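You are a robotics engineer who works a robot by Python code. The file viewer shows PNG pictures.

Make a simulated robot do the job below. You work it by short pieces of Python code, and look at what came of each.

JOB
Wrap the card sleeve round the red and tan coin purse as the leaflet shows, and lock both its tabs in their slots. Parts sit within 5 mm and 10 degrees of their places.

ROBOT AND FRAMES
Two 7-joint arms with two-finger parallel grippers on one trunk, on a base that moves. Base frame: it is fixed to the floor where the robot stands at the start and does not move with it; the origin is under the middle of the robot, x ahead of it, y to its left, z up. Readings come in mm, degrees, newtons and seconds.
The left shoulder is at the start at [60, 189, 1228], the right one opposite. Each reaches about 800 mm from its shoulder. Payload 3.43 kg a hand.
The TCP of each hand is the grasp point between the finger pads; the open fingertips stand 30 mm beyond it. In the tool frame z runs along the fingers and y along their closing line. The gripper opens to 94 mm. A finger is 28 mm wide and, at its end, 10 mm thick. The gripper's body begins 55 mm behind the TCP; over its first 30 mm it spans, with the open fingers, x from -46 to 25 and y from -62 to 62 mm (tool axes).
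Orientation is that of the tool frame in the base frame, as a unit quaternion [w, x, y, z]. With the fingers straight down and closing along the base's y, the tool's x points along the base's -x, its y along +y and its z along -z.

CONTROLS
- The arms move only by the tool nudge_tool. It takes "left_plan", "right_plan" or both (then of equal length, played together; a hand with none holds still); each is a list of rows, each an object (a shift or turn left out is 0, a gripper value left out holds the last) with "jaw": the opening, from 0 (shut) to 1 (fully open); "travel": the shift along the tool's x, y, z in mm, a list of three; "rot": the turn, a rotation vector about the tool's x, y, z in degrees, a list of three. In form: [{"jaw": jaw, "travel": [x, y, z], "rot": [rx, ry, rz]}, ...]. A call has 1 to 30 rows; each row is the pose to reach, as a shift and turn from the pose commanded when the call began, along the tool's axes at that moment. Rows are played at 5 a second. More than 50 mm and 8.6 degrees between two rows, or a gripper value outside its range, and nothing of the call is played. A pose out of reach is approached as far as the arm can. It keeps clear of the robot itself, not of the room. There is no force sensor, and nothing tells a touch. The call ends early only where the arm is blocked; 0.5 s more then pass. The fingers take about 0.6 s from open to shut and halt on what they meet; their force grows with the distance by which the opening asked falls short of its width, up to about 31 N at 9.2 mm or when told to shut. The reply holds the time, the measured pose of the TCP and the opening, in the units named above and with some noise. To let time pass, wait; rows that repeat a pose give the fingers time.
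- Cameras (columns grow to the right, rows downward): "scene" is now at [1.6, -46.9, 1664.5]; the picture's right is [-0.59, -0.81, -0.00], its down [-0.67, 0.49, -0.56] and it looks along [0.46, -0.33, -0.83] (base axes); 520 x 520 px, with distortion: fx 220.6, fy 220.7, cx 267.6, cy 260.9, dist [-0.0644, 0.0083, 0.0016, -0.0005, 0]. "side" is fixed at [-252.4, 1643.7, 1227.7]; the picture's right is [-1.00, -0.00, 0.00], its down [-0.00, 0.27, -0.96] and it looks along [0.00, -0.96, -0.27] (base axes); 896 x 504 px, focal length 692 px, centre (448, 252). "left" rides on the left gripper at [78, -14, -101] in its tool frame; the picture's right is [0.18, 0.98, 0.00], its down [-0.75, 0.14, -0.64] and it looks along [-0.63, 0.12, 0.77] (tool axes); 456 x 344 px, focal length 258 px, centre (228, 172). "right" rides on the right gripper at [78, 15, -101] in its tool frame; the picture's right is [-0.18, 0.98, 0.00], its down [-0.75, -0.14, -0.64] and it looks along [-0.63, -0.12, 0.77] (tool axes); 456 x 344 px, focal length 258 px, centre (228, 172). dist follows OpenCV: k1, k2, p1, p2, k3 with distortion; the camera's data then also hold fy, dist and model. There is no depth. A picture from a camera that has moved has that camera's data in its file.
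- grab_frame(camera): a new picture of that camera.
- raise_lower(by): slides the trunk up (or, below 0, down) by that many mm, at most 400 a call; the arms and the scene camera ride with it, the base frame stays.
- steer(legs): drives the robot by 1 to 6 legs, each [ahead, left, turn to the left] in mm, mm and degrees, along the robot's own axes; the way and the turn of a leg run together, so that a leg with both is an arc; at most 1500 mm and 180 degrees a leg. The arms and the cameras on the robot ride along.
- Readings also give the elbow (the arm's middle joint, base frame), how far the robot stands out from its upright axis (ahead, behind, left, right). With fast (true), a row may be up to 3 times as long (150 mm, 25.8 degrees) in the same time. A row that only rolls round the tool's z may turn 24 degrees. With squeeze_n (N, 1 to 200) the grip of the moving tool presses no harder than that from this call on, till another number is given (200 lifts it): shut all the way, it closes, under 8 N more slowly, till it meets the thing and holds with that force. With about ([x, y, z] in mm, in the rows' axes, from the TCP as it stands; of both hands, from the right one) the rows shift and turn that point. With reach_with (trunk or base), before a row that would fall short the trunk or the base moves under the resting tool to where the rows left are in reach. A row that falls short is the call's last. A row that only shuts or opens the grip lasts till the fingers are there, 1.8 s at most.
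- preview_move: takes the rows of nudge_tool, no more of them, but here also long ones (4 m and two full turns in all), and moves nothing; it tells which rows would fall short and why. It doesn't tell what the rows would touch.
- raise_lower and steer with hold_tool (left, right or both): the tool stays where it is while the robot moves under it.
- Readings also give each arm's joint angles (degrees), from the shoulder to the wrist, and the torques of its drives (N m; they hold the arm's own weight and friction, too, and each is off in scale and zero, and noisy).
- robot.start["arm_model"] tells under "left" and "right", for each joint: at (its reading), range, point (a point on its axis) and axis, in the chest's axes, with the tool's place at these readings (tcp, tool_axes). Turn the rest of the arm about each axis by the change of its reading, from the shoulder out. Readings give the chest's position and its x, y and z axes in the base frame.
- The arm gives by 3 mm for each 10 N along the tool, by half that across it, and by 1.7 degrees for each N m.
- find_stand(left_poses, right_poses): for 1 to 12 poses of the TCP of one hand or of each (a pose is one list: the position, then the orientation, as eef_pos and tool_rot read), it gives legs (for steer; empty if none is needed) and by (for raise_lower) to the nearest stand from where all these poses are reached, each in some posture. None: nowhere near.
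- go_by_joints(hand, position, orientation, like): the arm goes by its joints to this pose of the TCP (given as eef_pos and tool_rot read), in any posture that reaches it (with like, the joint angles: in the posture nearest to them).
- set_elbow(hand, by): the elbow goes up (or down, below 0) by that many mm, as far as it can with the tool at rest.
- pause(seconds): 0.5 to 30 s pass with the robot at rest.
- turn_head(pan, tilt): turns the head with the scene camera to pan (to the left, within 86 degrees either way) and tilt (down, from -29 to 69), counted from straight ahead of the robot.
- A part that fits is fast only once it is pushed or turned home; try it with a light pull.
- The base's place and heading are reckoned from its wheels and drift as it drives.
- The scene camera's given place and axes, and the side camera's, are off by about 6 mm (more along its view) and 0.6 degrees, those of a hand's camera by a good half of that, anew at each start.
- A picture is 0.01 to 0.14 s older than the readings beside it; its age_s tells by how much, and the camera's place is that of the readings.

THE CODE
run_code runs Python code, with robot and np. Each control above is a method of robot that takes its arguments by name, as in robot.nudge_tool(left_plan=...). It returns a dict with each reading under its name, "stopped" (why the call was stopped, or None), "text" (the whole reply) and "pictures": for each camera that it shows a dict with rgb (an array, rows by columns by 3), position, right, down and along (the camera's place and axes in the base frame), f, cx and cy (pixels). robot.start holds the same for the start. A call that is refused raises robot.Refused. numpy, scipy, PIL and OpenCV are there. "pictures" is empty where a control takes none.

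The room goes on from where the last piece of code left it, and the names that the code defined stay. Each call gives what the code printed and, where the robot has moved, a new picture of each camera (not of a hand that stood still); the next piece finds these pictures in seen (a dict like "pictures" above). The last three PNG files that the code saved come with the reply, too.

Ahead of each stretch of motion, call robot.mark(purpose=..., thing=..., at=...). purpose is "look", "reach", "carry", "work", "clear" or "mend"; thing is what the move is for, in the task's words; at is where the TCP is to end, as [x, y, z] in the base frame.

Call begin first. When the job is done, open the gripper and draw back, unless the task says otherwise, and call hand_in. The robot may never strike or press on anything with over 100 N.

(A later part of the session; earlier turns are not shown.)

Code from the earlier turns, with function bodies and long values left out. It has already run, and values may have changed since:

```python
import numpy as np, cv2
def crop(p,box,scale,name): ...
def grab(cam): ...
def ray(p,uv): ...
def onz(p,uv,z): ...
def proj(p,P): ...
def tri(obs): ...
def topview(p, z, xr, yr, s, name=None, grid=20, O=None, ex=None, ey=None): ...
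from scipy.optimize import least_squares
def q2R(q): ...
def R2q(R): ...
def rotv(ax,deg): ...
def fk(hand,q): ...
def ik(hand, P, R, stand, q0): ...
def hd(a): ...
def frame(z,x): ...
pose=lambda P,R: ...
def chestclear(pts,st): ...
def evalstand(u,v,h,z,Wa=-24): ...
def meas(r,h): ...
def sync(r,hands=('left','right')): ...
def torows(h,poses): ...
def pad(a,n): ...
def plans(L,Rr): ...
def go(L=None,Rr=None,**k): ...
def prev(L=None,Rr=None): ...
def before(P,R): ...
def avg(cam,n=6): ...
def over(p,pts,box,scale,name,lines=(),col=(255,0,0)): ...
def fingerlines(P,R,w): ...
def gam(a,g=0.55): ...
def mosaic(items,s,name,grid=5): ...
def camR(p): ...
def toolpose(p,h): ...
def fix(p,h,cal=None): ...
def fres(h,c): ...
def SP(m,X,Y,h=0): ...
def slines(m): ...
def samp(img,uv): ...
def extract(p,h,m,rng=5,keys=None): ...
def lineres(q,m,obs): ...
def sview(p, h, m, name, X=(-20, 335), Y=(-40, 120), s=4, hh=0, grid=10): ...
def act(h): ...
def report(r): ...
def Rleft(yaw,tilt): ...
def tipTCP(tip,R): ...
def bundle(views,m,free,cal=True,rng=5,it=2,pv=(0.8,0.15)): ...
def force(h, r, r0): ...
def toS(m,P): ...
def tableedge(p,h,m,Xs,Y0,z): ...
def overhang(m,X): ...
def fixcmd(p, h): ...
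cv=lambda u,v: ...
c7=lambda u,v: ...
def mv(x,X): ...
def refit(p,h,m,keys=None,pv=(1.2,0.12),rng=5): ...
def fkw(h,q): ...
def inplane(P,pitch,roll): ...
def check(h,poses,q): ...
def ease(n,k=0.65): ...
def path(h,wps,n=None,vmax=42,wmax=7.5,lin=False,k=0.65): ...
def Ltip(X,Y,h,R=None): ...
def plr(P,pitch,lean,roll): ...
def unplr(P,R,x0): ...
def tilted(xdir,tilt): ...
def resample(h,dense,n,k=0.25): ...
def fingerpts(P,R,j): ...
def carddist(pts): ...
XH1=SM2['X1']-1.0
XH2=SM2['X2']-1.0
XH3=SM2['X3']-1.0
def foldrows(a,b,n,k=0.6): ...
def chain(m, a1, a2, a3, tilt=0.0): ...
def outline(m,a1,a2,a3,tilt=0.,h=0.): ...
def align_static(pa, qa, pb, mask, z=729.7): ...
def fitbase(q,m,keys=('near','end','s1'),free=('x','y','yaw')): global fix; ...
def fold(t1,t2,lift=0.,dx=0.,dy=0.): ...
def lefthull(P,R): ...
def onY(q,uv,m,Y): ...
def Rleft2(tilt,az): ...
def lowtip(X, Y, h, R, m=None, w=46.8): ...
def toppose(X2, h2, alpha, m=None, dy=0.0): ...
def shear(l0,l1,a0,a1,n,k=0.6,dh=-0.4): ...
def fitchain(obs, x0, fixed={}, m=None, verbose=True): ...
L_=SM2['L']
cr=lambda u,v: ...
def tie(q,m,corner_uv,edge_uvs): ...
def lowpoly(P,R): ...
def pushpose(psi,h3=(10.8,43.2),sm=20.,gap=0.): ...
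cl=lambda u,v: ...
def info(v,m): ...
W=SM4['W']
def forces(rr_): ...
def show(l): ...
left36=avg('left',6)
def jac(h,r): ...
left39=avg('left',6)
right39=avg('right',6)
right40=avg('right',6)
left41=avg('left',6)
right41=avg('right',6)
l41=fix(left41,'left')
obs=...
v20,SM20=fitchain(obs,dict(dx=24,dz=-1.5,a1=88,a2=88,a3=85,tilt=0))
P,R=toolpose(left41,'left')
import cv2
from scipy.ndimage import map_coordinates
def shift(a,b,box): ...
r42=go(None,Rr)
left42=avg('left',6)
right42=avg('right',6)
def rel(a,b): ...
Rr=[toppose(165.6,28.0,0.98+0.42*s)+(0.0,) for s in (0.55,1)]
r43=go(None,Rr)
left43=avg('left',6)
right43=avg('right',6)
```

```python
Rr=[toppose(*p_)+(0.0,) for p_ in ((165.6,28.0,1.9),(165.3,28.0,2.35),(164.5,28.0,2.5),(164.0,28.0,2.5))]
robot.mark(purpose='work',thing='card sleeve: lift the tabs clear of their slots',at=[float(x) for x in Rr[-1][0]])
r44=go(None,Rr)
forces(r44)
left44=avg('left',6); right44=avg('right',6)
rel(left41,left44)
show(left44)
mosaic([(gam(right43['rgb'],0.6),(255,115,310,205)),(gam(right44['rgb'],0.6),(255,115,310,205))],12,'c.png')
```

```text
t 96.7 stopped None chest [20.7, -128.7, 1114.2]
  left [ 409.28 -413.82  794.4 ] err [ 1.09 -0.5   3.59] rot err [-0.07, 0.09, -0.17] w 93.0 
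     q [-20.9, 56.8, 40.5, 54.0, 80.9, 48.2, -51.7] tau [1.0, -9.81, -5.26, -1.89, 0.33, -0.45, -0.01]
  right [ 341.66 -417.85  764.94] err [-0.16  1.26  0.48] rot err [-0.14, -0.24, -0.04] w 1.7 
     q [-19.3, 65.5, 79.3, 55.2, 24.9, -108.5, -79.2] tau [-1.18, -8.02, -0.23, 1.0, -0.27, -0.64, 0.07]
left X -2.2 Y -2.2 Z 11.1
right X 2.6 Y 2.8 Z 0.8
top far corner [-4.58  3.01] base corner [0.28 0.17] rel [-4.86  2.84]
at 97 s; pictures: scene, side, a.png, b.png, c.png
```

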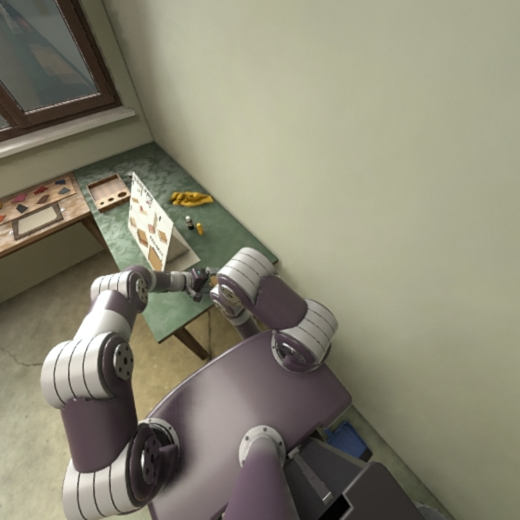

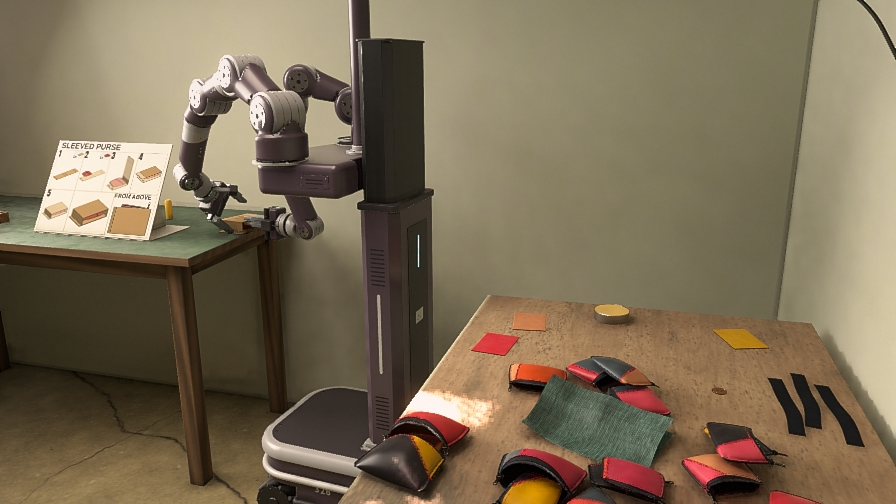

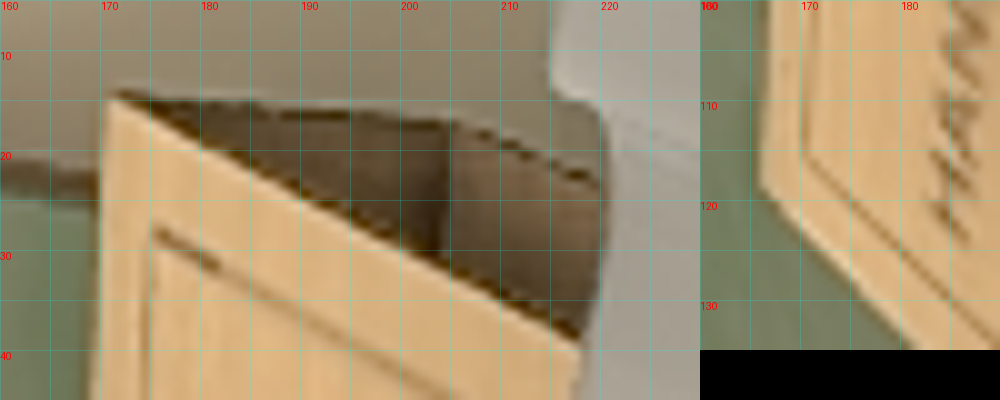

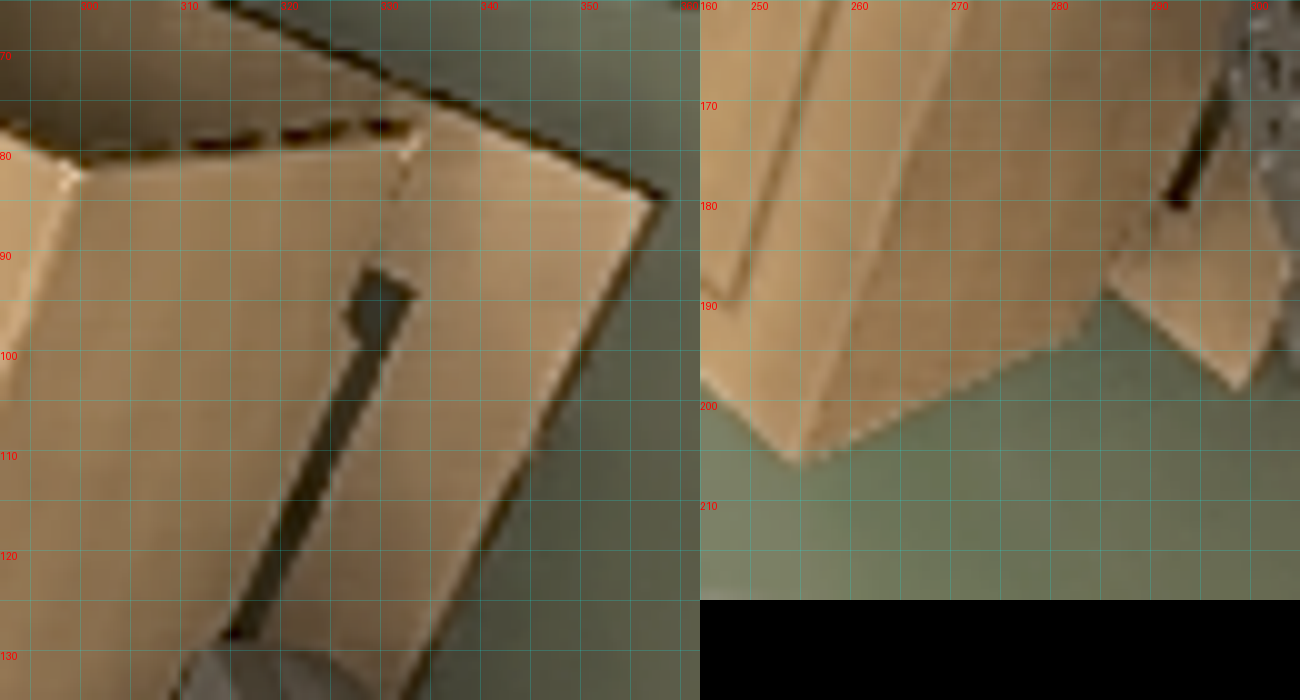

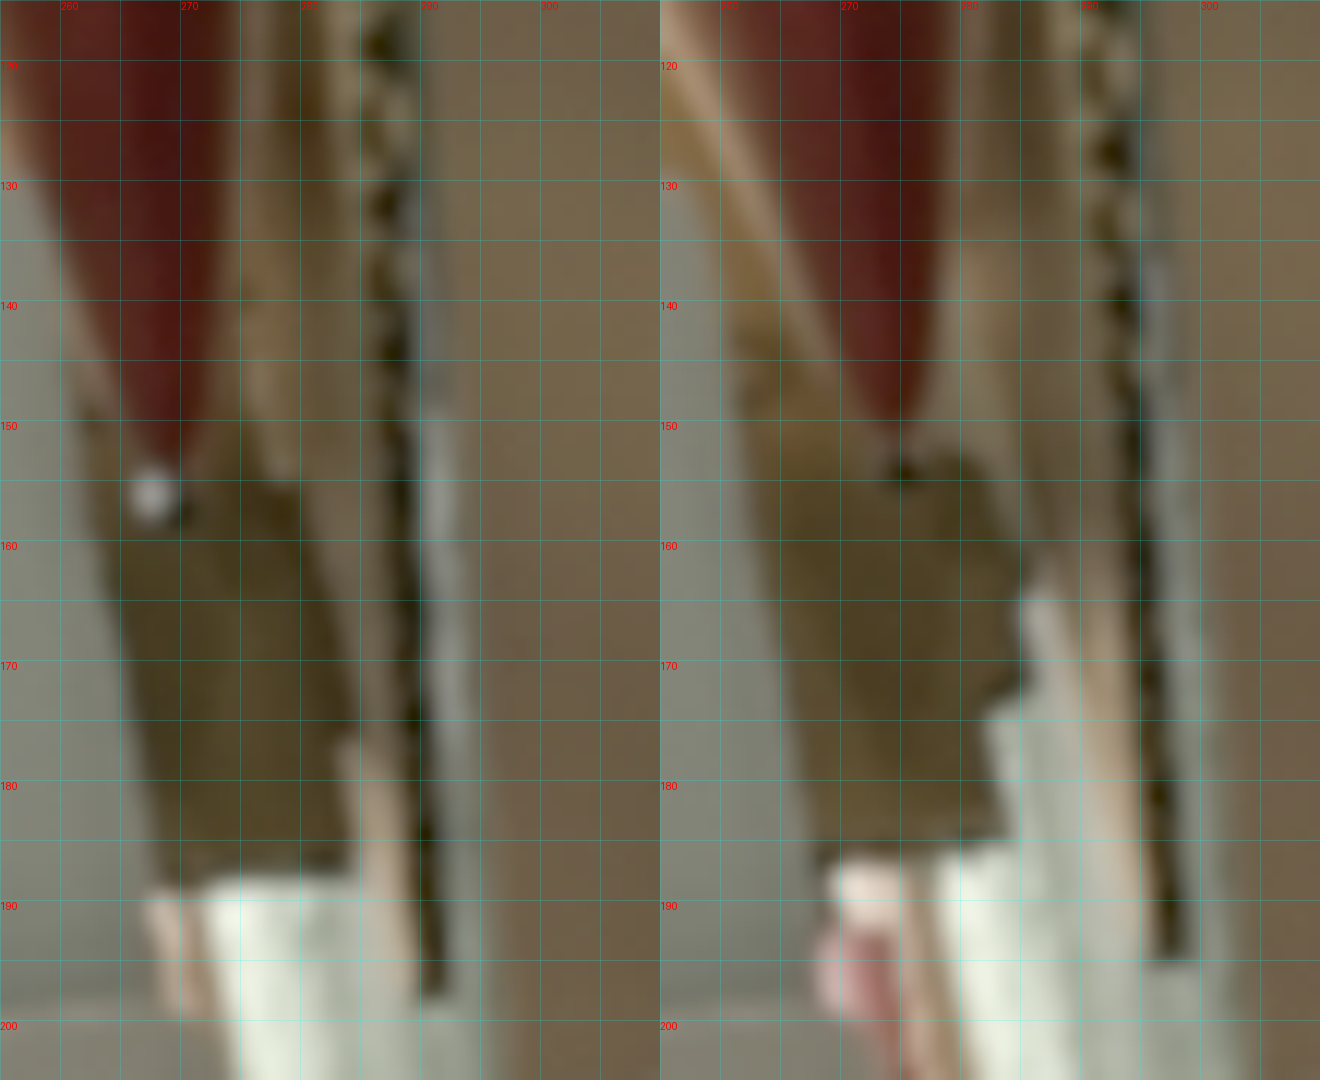

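```python
l44=fix(left44,'left')
obs=[(l44,(358.0,85.3),0,0,0,0),(l44,(299.0,199.4),0,0,W,0),(l44,(334.1,94.2),0,9.4,9.1,0),(l44,(293.4,181.8),0,9.4,W-9.1,0),
(l44,(333.8,78.4),3,L_,0,-3),(l44,(329.0,76.5),3,L_,0,0),(l44,(170.7,14.1),2,XH2,0,-3),(l44,(165.8,118.8),2,XH2,W,-3),
(l44,(205.8,17.6),0,XH1-1.5,0,0),(l44,(301.0,82.7),3,XH3,0,-3),(l44,(255.6,206.6),3,XH3,W,-3),(l44,(283.0,194.0),3,L_,W,-3)]
v21,SM21=fitchain(obs,dict(dx=24,dz=-1.5,a1=88,a2=88,a3=85,tilt=0)); info(v21,SM21)
P,R=toolpose(left44,'left')
print('low',toS(SM21,P+R@np.array([0,56.8,30])),'up',toS(SM21,P+R@np.array([0,46.8,30])))
print('cmd h3',28+121.2*np.sin(np.radians(2.5)))
# height of the top over the base from the right camera: u of the base edge near its end
def edge_u(x,v0=168,v1=184):
    g=x['rgb'].astype(float).sum(2); us=[]
    for v in range(v0,v1):
        row=g[v,283:303]; k=np.argmin(row[2:-2]+0)+2
        w=np.clip(np.minimum(row[k-2],row[k+2])+20-row[k-2:k+3],0,None); us.append(283+k+(w@np.arange(-2,3))/w.sum())
    return np.mean(us)
cmds={27:(27.1,2.7),28:(27.2,.3),29:(27.7,-.7),30:(27.9,-.3),31:(27.9,2.2),32:(28.1,2.2),33:(28.1,2.2),34:(26.4,2.85),35:(27.7,-.6),36:(27.7,-2.8),37:(28,1.5),38:(27.7,-.8),39:(27.7,-.8),40:(27.7,-.8),41:(28,.6),42:(28,.98),43:(28,1.4),44:(28,2.5)}
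for k,(h2,a) in cmds.items():
    x=globals()['right%d'%k]; print(k,'cmd h3 %.2f'%(h2+121.2*np.sin(np.radians(a))),'u %.2f'%edge_u(x,178,185))
```

```text
{'dx': (28.55, 0.18), 'dy': (-0.87, 0.13), 'dz': (-1.18, 0.35), 'dyaw': (-0.42, 0.07), 'a1': (87.88, 0.44), 'a2': (89.31, 0.51), 'a3': (91.03, 0.45), 'tilt': (0.08, 0.15)} 
res [-0.5, 0.0, 0.4, -0.2, 0.0, 0.3, 0.2, 0.2, 0.3, -0.0, 0.3, -0.4, -0.5, 0.1, 0.5, 0.0, 0.2, -0.2, -0.3, 0.4, -0.4, 0.6, 0.1, -0.9]
hinge 3 [12.84  0.   34.35] tab end [11.91  0.    2.99] alpha 2.7
low [ 2.24 42.23  0.07] up [ 8.65 42.22  7.74]
cmd h3 33.286669748678726
27 cmd h3 32.81 u 295.13
28 cmd h3 27.83 u 288.52
29 cmd h3 26.22 u 285.92
30 cmd h3 27.27 u 286.45
31 cmd h3 32.55 u 295.20
32 cmd h3 32.75 u 294.19
33 cmd h3 32.75 u 294.53
34 cmd h3 32.43 u 295.82
35 cmd h3 26.43 u 288.09
36 cmd h3 21.78 u 285.62
37 cmd h3 31.17 u 291.96
38 cmd h3 26.01 u 286.69
39 cmd h3 26.01 u 286.20
40 cmd h3 26.01 u 286.12
41 cmd h3 29.27 u 287.43
42 cmd h3 30.07 u 288.06
43 cmd h3 30.96 u 289.61
44 cmd h3 33.29 u 296.23
at 97 s; pictures: none, as the robot has not moved
```

```python
al=[2.2,1.6,0.9,0.1,-0.8,-1.7,-2.4,-2.7]
Rr=[toppose(164.0-0.3*min(1,(i+1)/2)+0.8*max(0,(-a)/2.7),28.0-0.3*(i+1)/8,a)+(0.0,) for i,a in enumerate(al)]
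robot.mark(purpose='work',thing='card sleeve: press both tabs home',at=[float(x) for x in Rr[-1][0]])
r45=go(None,Rr)
forces(r45)
left45=avg('left',6); right45=avg('right',6)
print('u',edge_u(right45,178,185))
show(left45)
mosaic([(gam(right40['rgb'],0.6),(255,115,310,205)),(gam(right45['rgb'],0.6),(255,115,310,205))],12,'c.png')
```

```text
t 98.6 stopped None chest [20.6, -126.8, 1114.9]
  left [ 409.54 -413.11  794.07] err [1.35 0.21 3.26] rot err [-0.21, 0.05, -0.16] w 93.0 
     q [-20.9, 56.9, 40.4, 53.8, 81.0, 48.2, -51.8] tau [0.83, -9.77, -4.35, -1.41, 0.23, -0.37, -0.02]
  right [ 342.72 -417.29  760.94] err [1.12 2.28 4.6 ] rot err [0.86, -1.52, 0.05] w 2.2 
     q [-19.4, 67.7, 78.2, 53.9, 25.0, -108.9, -83.1] tau [0.16, -3.28, 2.81, 3.09, 0.09, 2.44, -0.7]
left X -1.2 Y -0.2 Z 10.3
right X -1.3 Y 2.0 Z 14.6
u 285.65961304940066
at 99 s; pictures: scene, right, side, a.png, b.png, c.png
```

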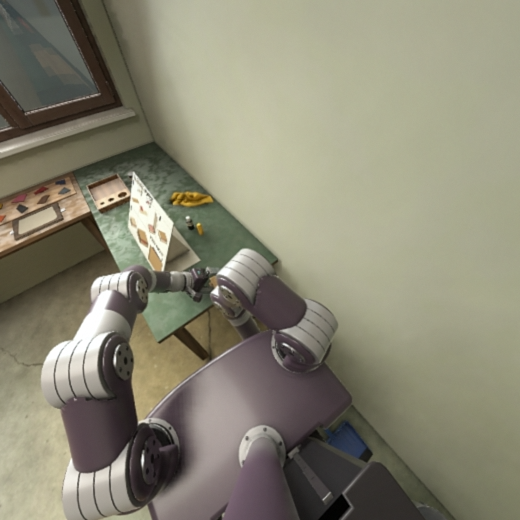

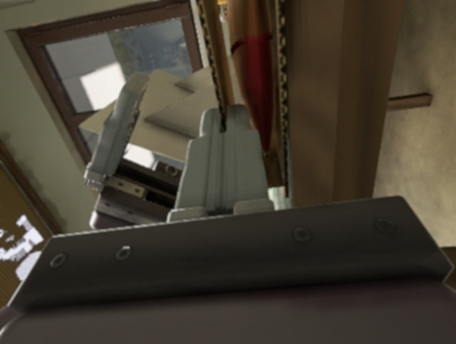

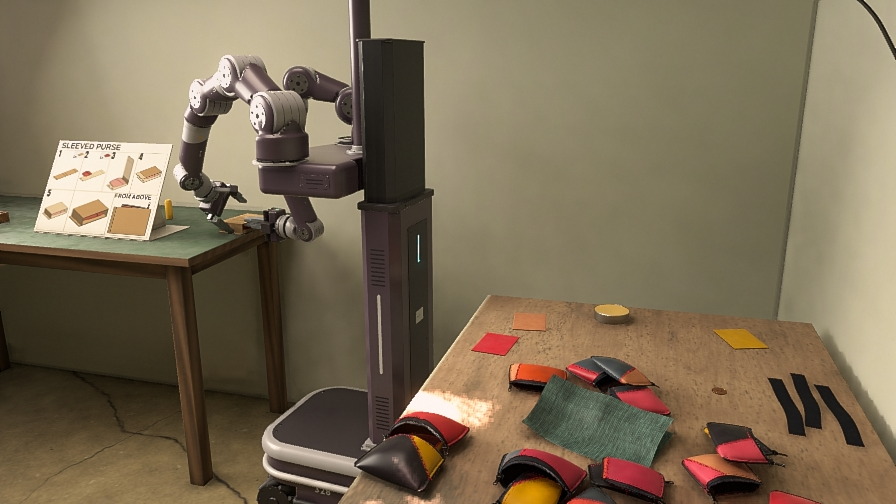

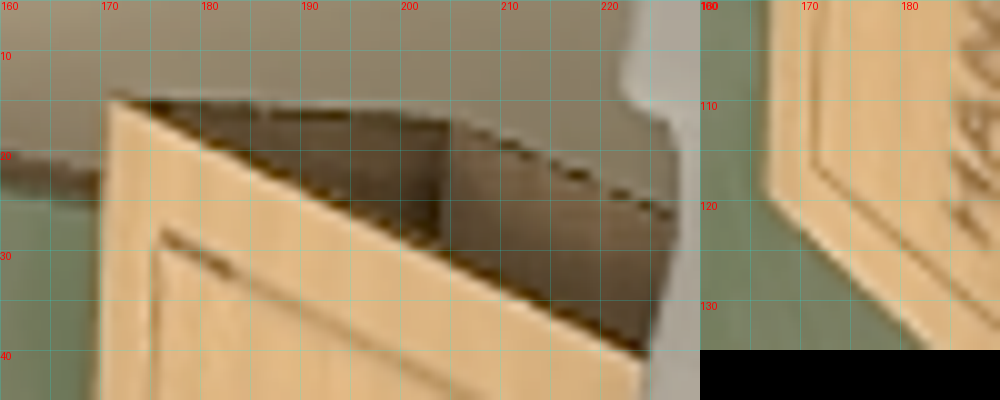

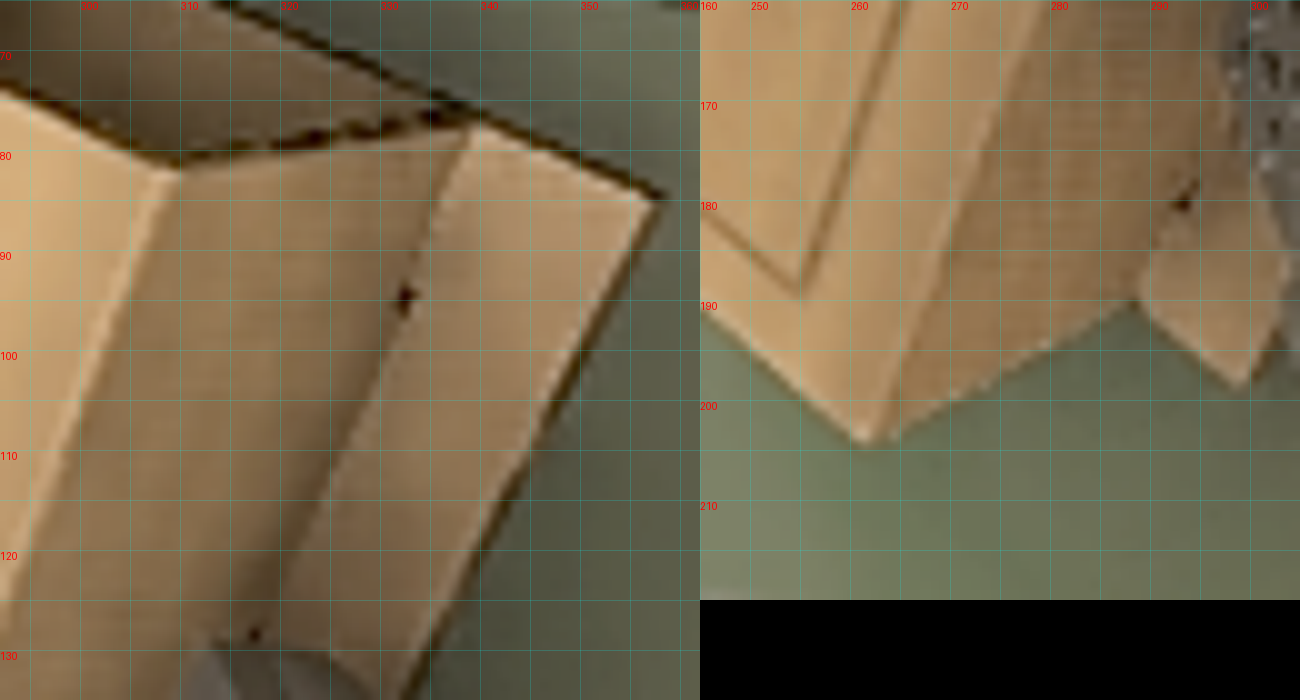

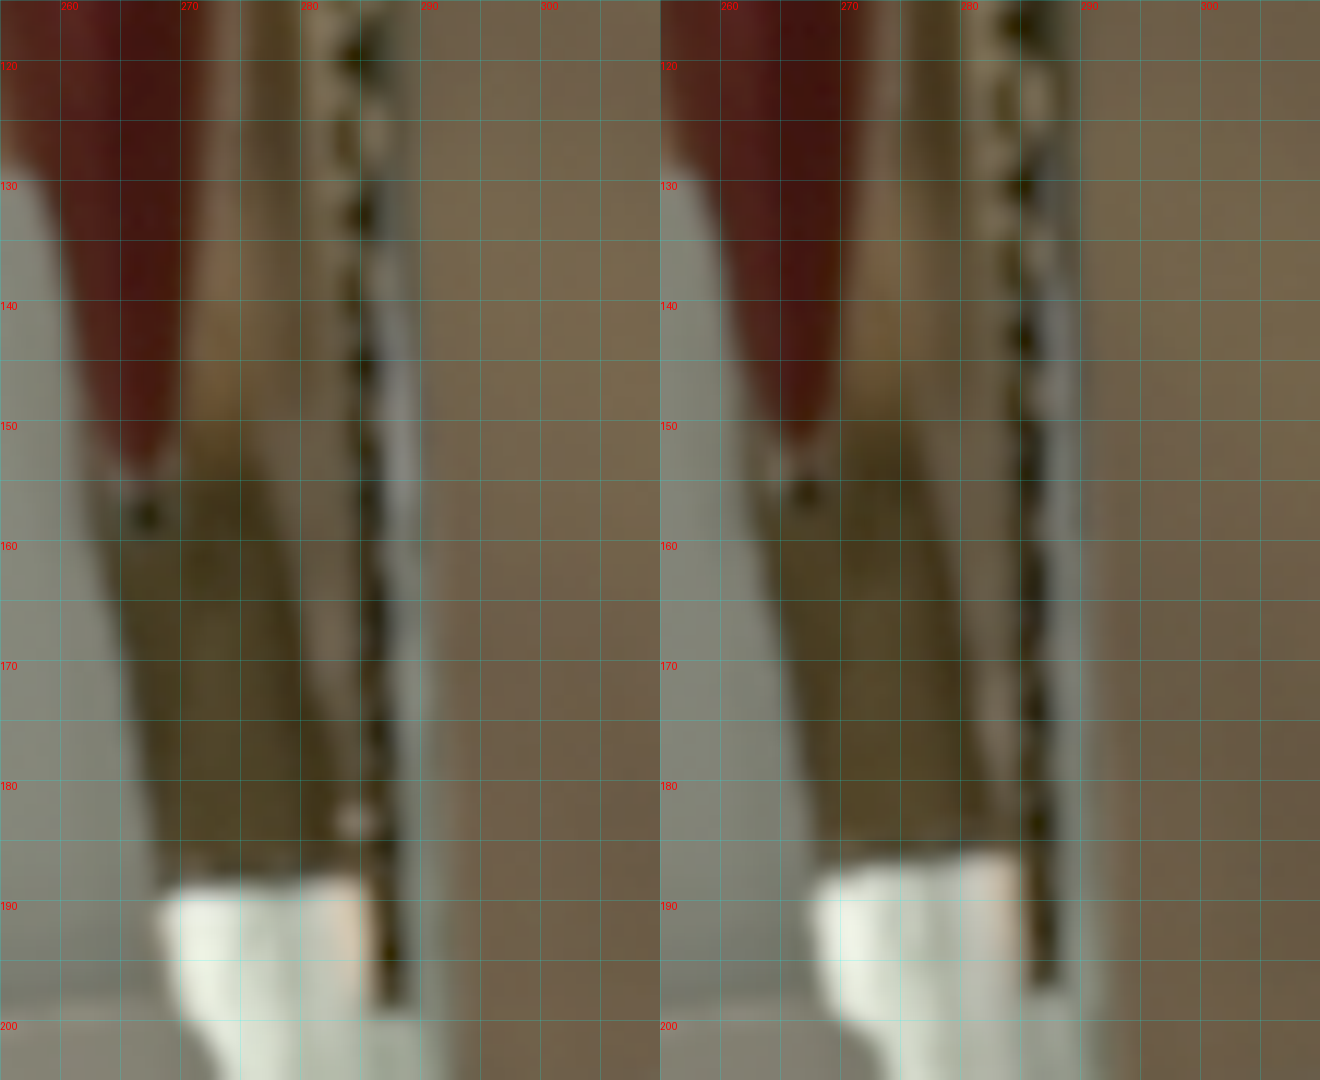

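```python
l45=fix(left45,'left')
obs=[(l45,(357.9,85.3),0,0,0,0),(l45,(299.0,199.3),0,0,W,0),(l45,(334.0,94.2),0,9.4,9.1,0),(l45,(293.5,181.6),0,9.4,W-9.1,0),
(l45,(339.5,77.4),3,L_,0,-3),(l45,(171.0,14.3),2,XH2,0,-3),(l45,(166.2,119.5),2,XH2,W,-3),
(l45,(205.6,17.4),0,XH1-1.5,0,0),(l45,(310.3,82.1),3,XH3,0,-3),(l45,(263.0,204.6),3,XH3,W,-3),(l45,(288.6,190.2),3,L_,W,-3)]
v22,SM22=fitchain(obs,dict(dx=24,dz=-1.5,a1=88,a2=88,a3=85,tilt=0)); info(v22,SM22)
q=dict(l45); q['rgb']=gam(l45['rgb'],0.7)
over(q,[],(240,45,370,225),7,'a.png',outline(SM22,v22['a1'],v22['a2'],v22['a3'],v22['tilt'],-3))
crop(gam(right45['rgb'],0.7),(170,0,400,210),5,'c.png')
```

```text
{'dx': (27.89, 0.18), 'dy': (-0.96, 0.15), 'dz': (-1.34, 0.36), 'dyaw': (-0.4, 0.08), 'a1': (89.6, 0.43), 'a2': (90.58, 0.5), 'a3': (90.38, 0.51), 'tilt': (0.21, 0.16)} 
res [-0.5, -0.2, 0.4, -0.1, 0.0, 0.1, 0.1, 0.4, 0.4, -0.3, -0.5, 0.1, 0.5, -0.1, 0.2, -0.2, -0.0, 0.4, -0.2, 0.1, -0.2, -0.3]
hinge 3 [11.74  0.   28.06] tab end [12.16  0.   -3.3 ] alpha -0.4
at 99 s; pictures: a.png, c.png
```

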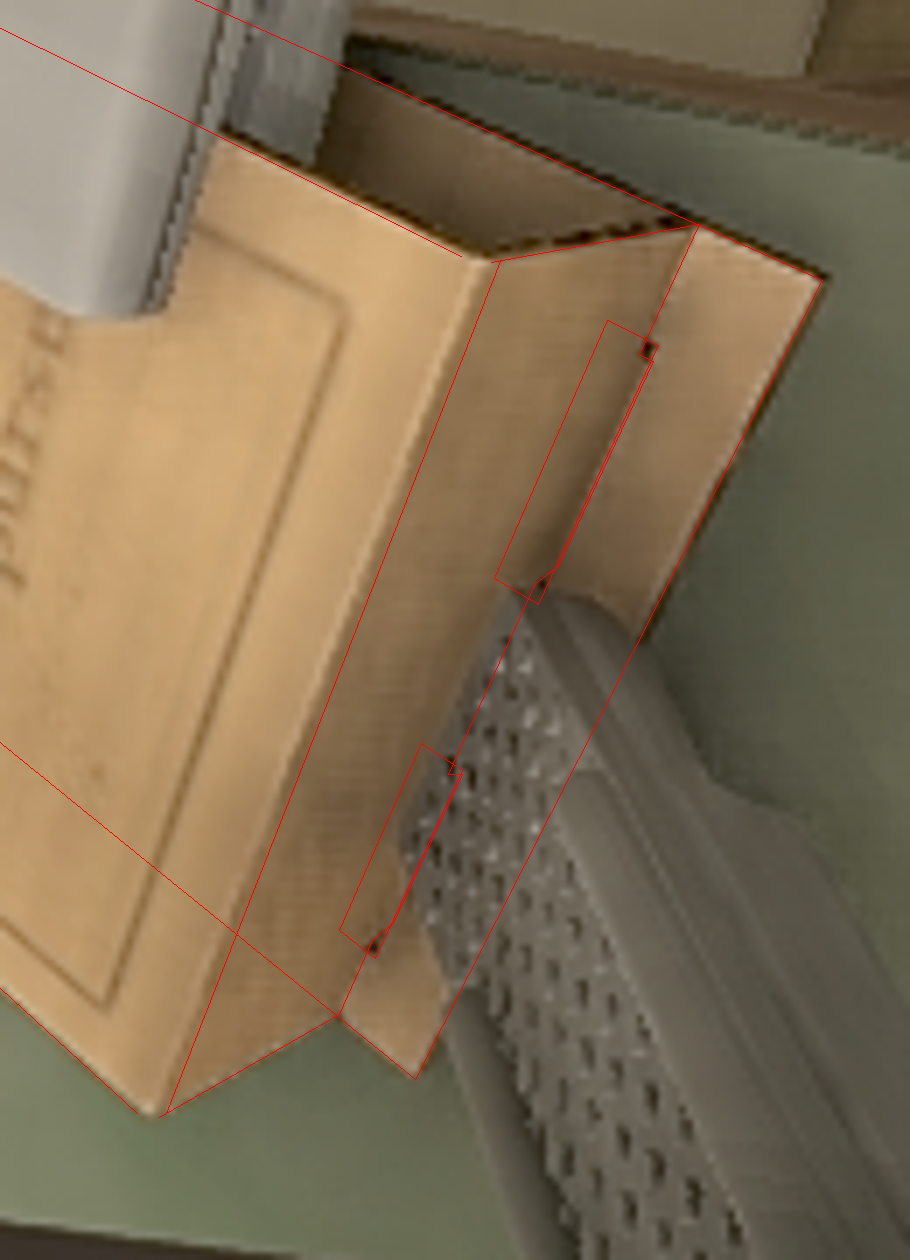

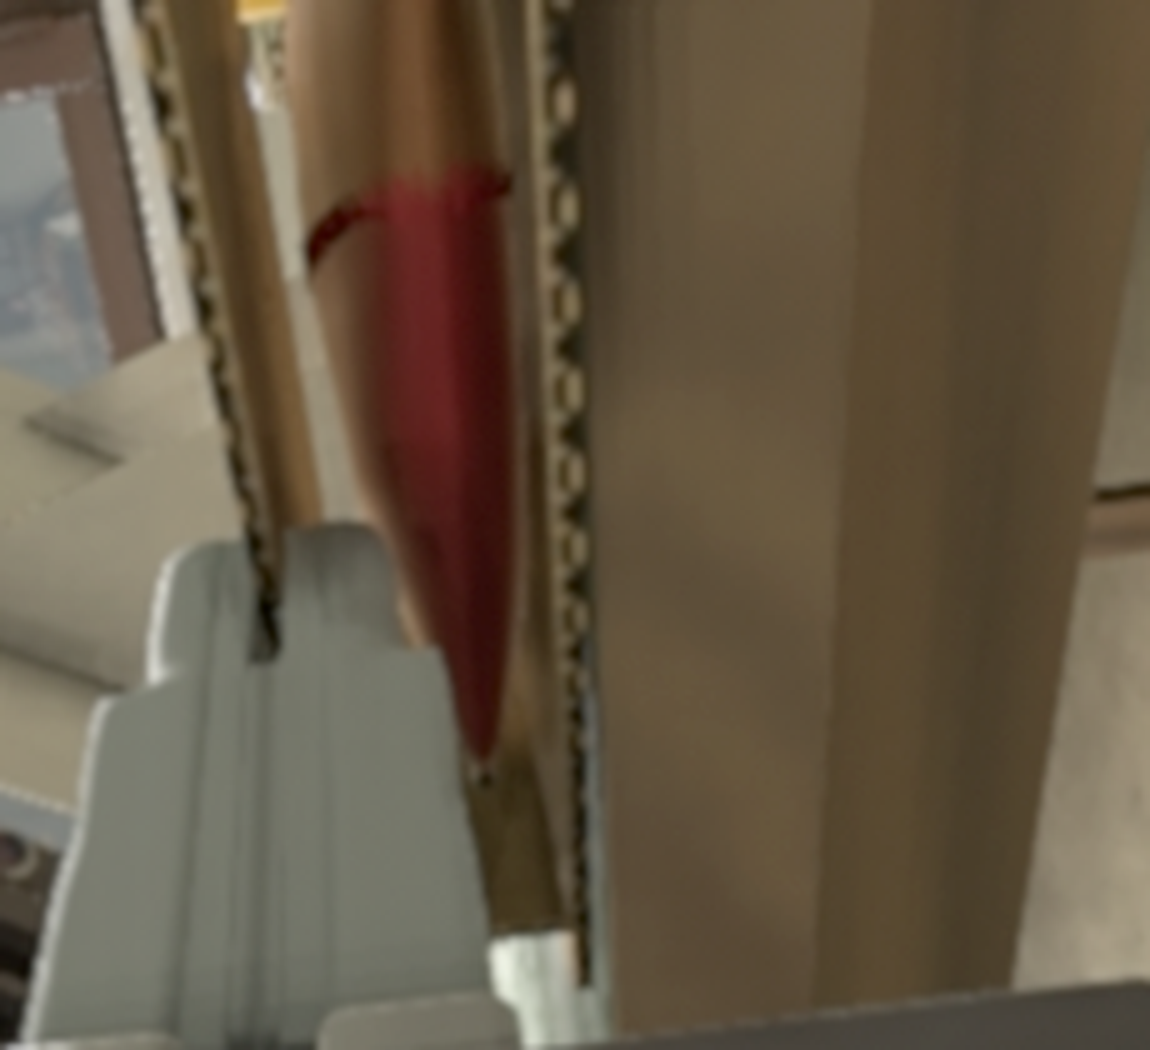

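```python
Rr=[toppose(164.5-0.6*s,27.7+0.3*s,-2.7+2.7*s)+(0.0,) for s in ease(4,0.6)]
robot.mark(purpose='work',thing='card sleeve: light pull to check the tabs',at=[float(x) for x in Rr[-1][0]])
r46=go(None,Rr)
forces(r46)
left46=avg('left',6); right46=avg('right',6)
print('u',edge_u(right46,178,185)); rel(left45,left46)
mosaic([(gam(right45['rgb'],0.6),(255,115,310,205)),(gam(right46['rgb'],0.6),(255,115,310,205))],12,'c.png')
```

```text
t 99.7 stopped None chest [21.2, -127.5, 1113.9]
  left [ 409.58 -414.05  794.91] err [ 1.39 -0.73  4.1 ] rot err [0.14, 0.17, -0.16] w 93.0 
     q [-20.9, 56.7, 40.4, 54.0, 80.8, 48.2, -51.6] tau [0.95, -10.76, -4.88, -1.46, 0.41, -0.77, 0.0]
  right [ 342.77 -416.77  761.95] err [0.88 2.18 1.25] rot err [0.06, -0.2, 0.0] w 2.2 
     q [-19.6, 66.4, 78.7, 54.9, 25.2, -108.2, -81.6] tau [-1.84, -9.77, -0.75, 0.92, -0.05, -1.29, 0.2]
left X -0.8 Y -0.5 Z 8.9
right X 3.8 Y 4.2 Z -4.2
u 286.6729520714246
top far corner [-0.19 -0.13] base corner [ 0.02 -0.06] rel [-0.22 -0.07]
at 100 s; pictures: scene, side, c.png
```

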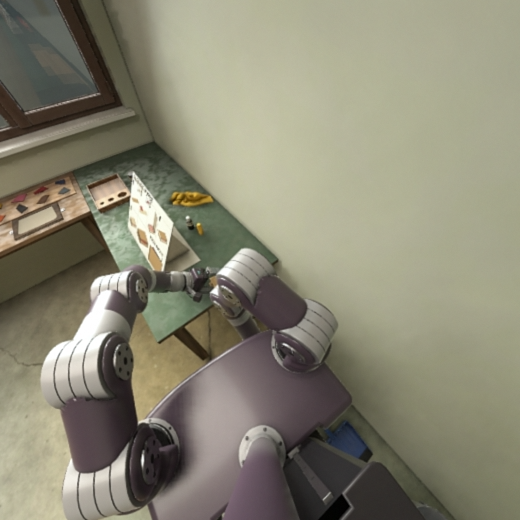

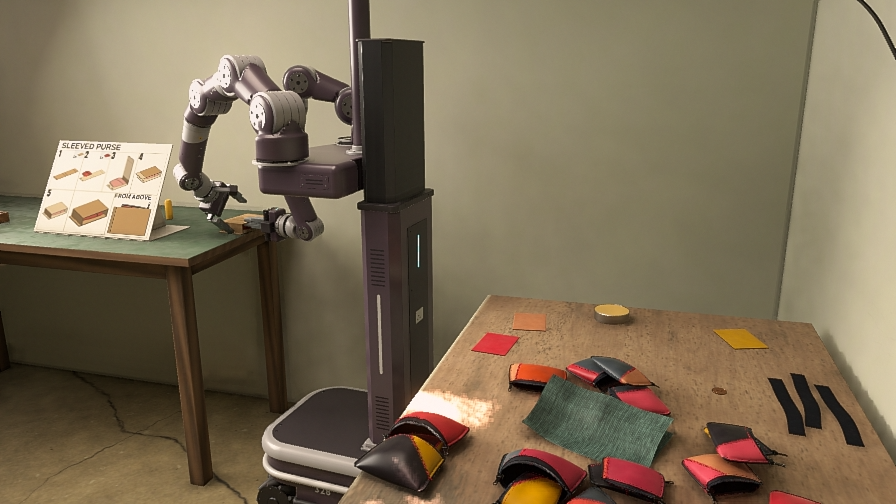

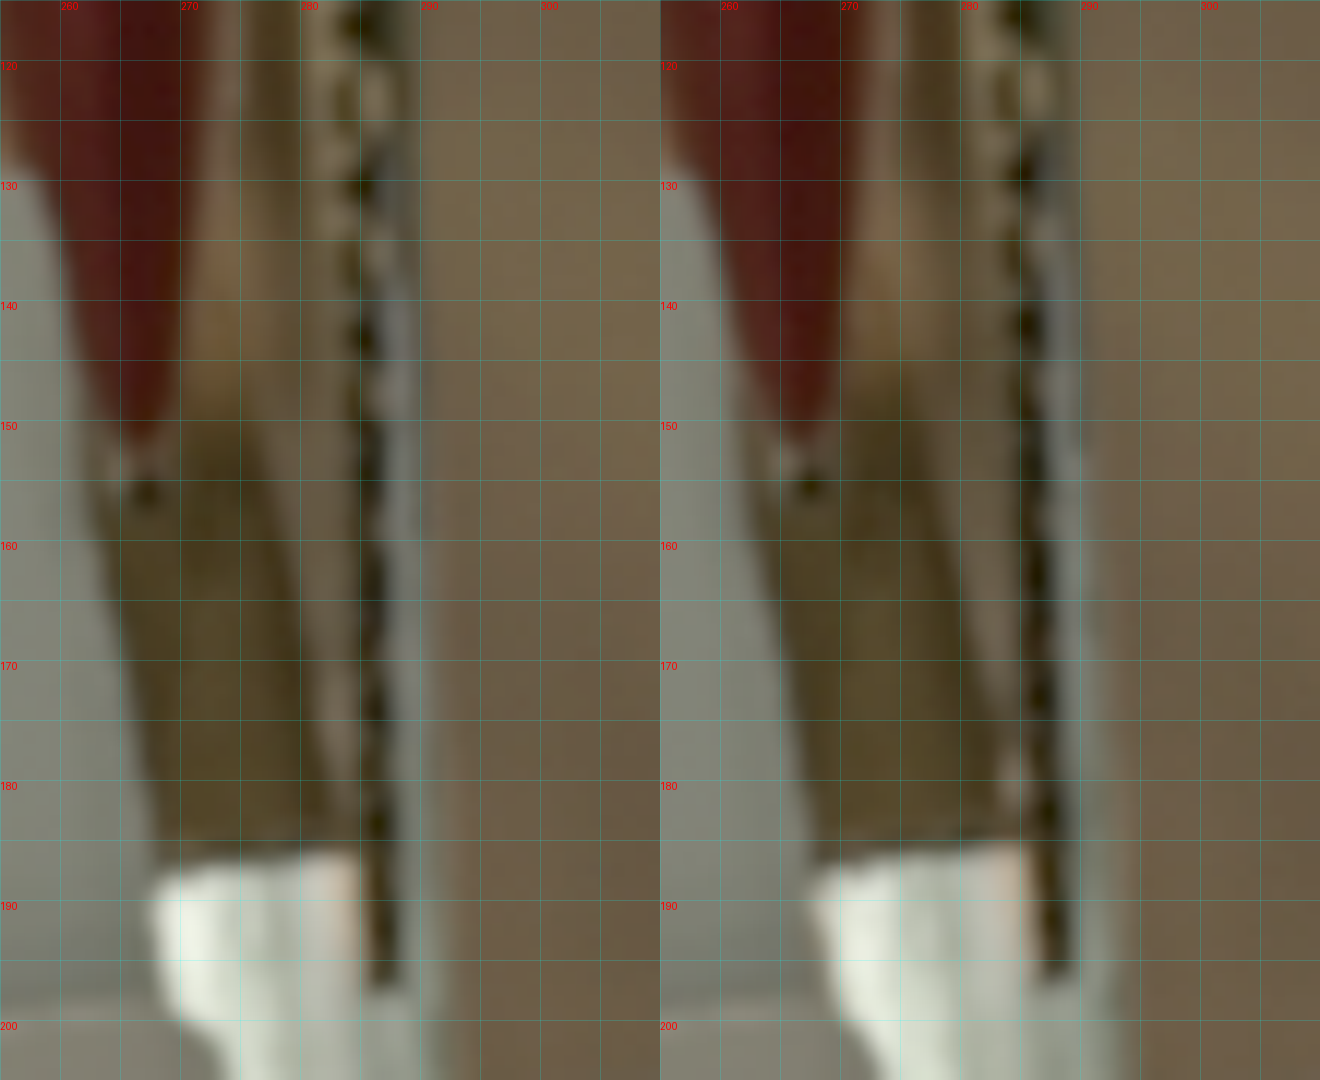

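```python
Rr=[toppose(163.9,28.0,0.55*s)+(0.0,) for s in (0.55,1)]
r47=go(None,Rr)
forces(r47)
left47=avg('left',6); right47=avg('right',6)
print('u',edge_u(right47,178,185)); rel(left45,left47)
mosaic([(gam(right46['rgb'],0.6),(255,115,310,205)),(gam(right47['rgb'],0.6),(255,115,310,205))],12,'c.png')
mosaic([(gam(x['rgb'],0.7),(310,67,362,135)) for x in (left45,left47)],12,'b.png')
```

```text
t 100.3 stopped None chest [21.5, -127.4, 1114.1]
  left [ 409.62 -414.    794.89] err [ 1.43 -0.68  4.08] rot err [0.08, 0.19, -0.12] w 92.9 
     q [-20.9, 56.7, 40.5, 54.0, 80.9, 48.2, -51.7] tau [1.4, -11.08, -5.01, -1.34, 0.29, -0.76, 0.02]
  right [ 342.75 -417.06  762.11] err [0.86 1.88 0.58] rot err [-0.16, -0.06, -0.01] w 2.2 
     q [-19.5, 66.3, 78.8, 55.0, 25.0, -108.4, -81.3] tau [-0.12, -8.73, -0.53, 0.78, 0.28, -1.27, 0.15]
left X 0.7 Y -0.0 Z 7.7
right X -0.3 Y 2.4 Z -2.4
u 288.2519372495174
top far corner [-1.27 -0.12] base corner [-0.   -0.08] rel [-1.27 -0.04]
at 100 s; pictures: scene, side, c.png, b.png
```

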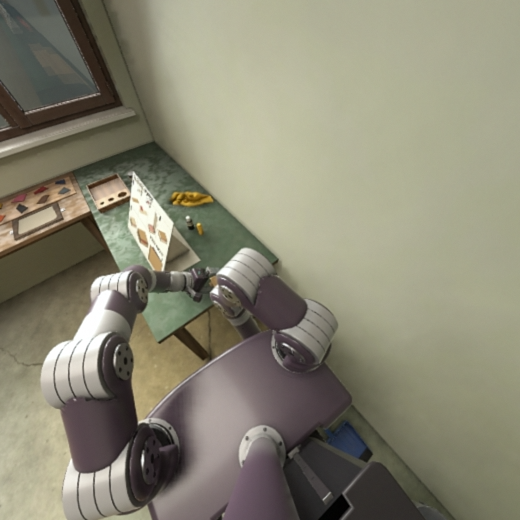

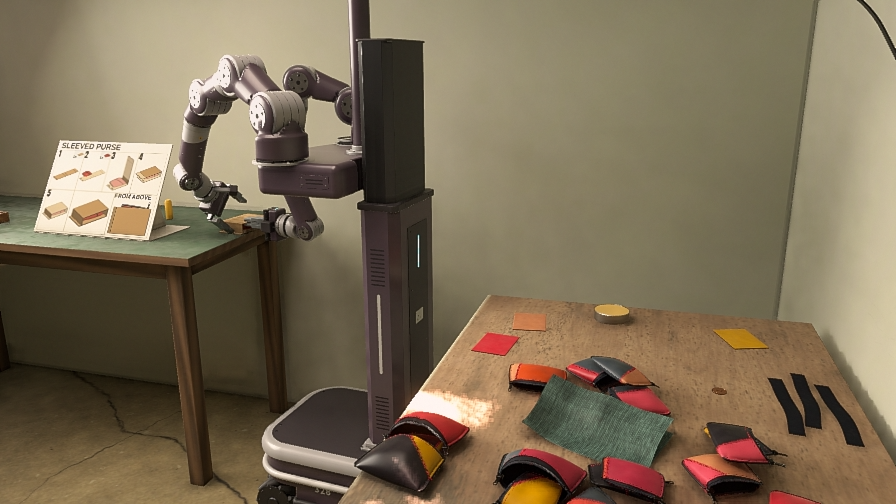

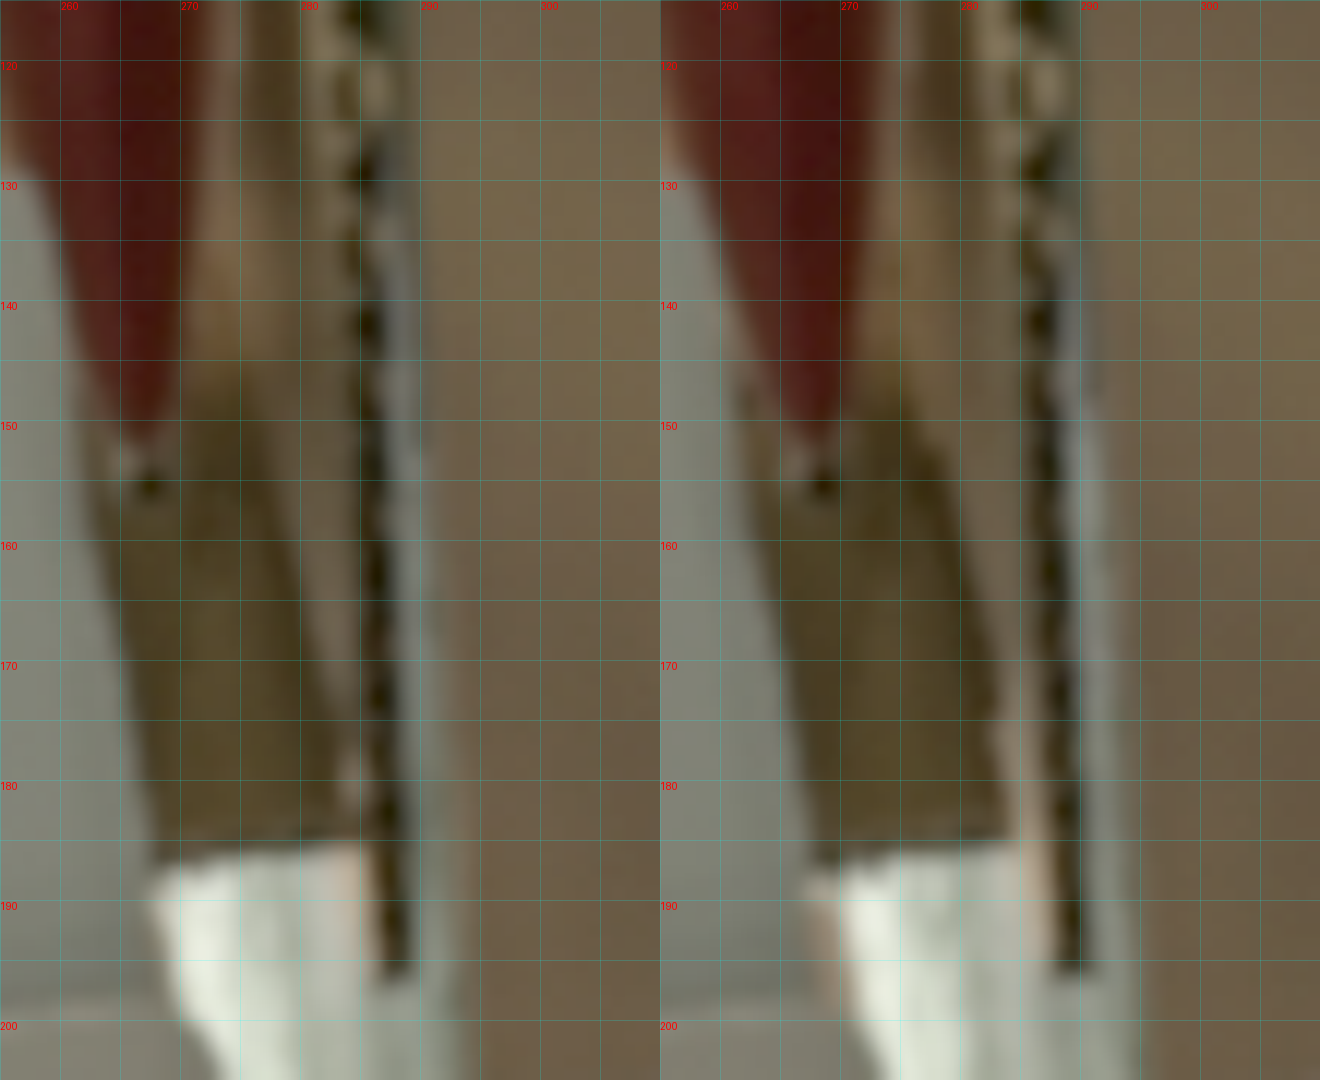

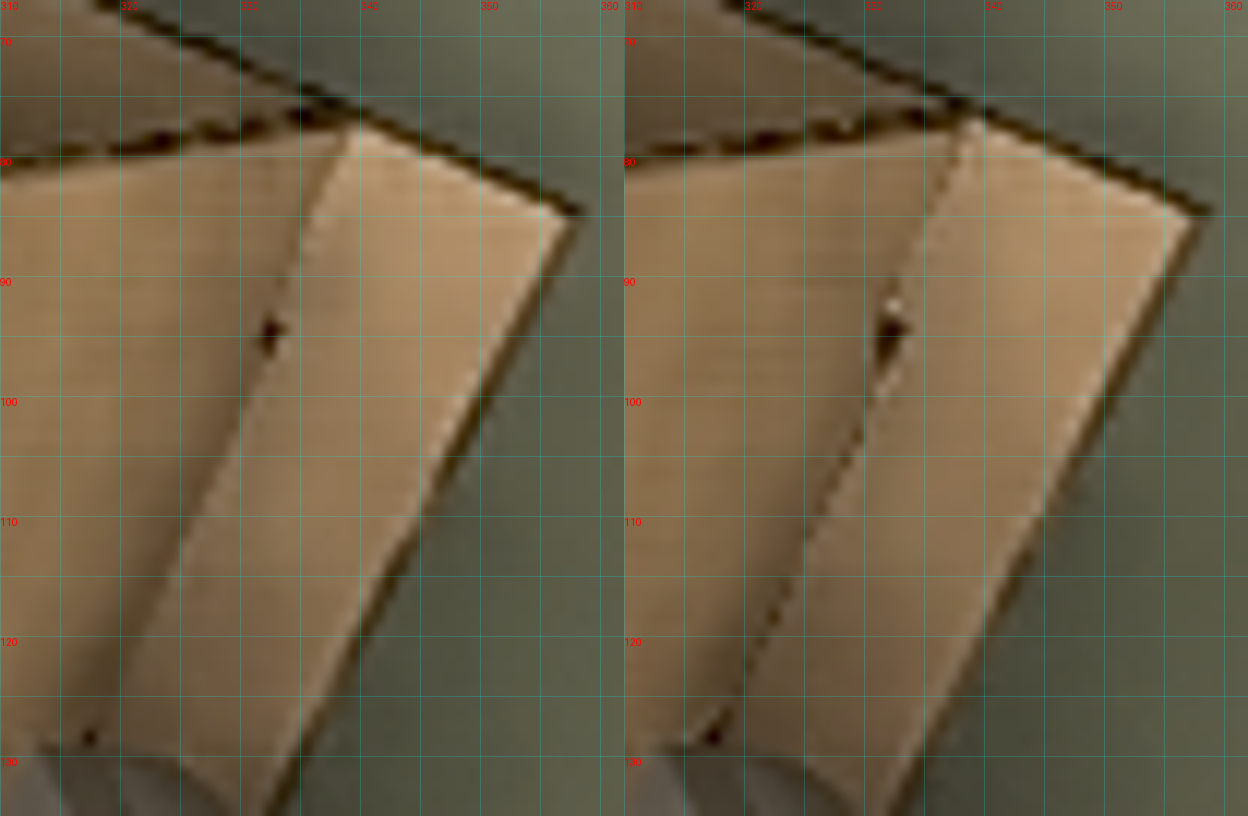

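```python
al=[1.3,2.15,2.55,2.2,1.4,0.4,-0.6,-1.3,-1.6]
Rr=[toppose(163.9+0.5*max(0,(-a)/1.6),28.0-0.3*max(0,i-2)/6,a)+(0.0,) for i,a in enumerate(al)]
robot.mark(purpose='work',thing='card sleeve: lift the tabs clear and press them home again',at=[float(x) for x in Rr[-1][0]])
r48=go(None,Rr)
forces(r48)
left48=avg('left',6); right48=avg('right',6)
print('u',edge_u(right48,178,185)); rel(left45,left48)
show(left48)
mosaic([(gam(right45['rgb'],0.6),(255,115,310,205)),(gam(right48['rgb'],0.6),(255,115,310,205))],12,'c.png')
```

```text
t 102.4 stopped None chest [19.4, -127.7, 1113.4]
  left [ 410.16 -413.87  794.46] err [ 1.98 -0.55  3.65] rot err [0.01, 0.1, -0.1] w 93.0 
     q [-20.9, 56.9, 40.4, 53.9, 80.9, 48.2, -51.7] tau [1.26, -10.02, -5.15, -1.37, 0.11, -0.35, 0.1]
  right [ 342.39 -417.3   761.98] err [0.72 2.12 3.99] rot err [0.42, -0.99, -0.09] w 2.2 
     q [-19.4, 67.2, 78.4, 54.3, 25.1, -108.8, -82.5] tau [-1.62, -6.05, 0.63, 2.01, -0.79, 0.87, -0.33]
left X -0.4 Y -0.6 Z 9.4
right X 4.0 Y 2.4 Z 8.0
u 286.26689168967533
top far corner [-0.87 -0.96] base corner [ 0.11 -0.03] rel [-0.97 -0.92]
at 102 s; pictures: scene, side, a.png, b.png, c.png
```

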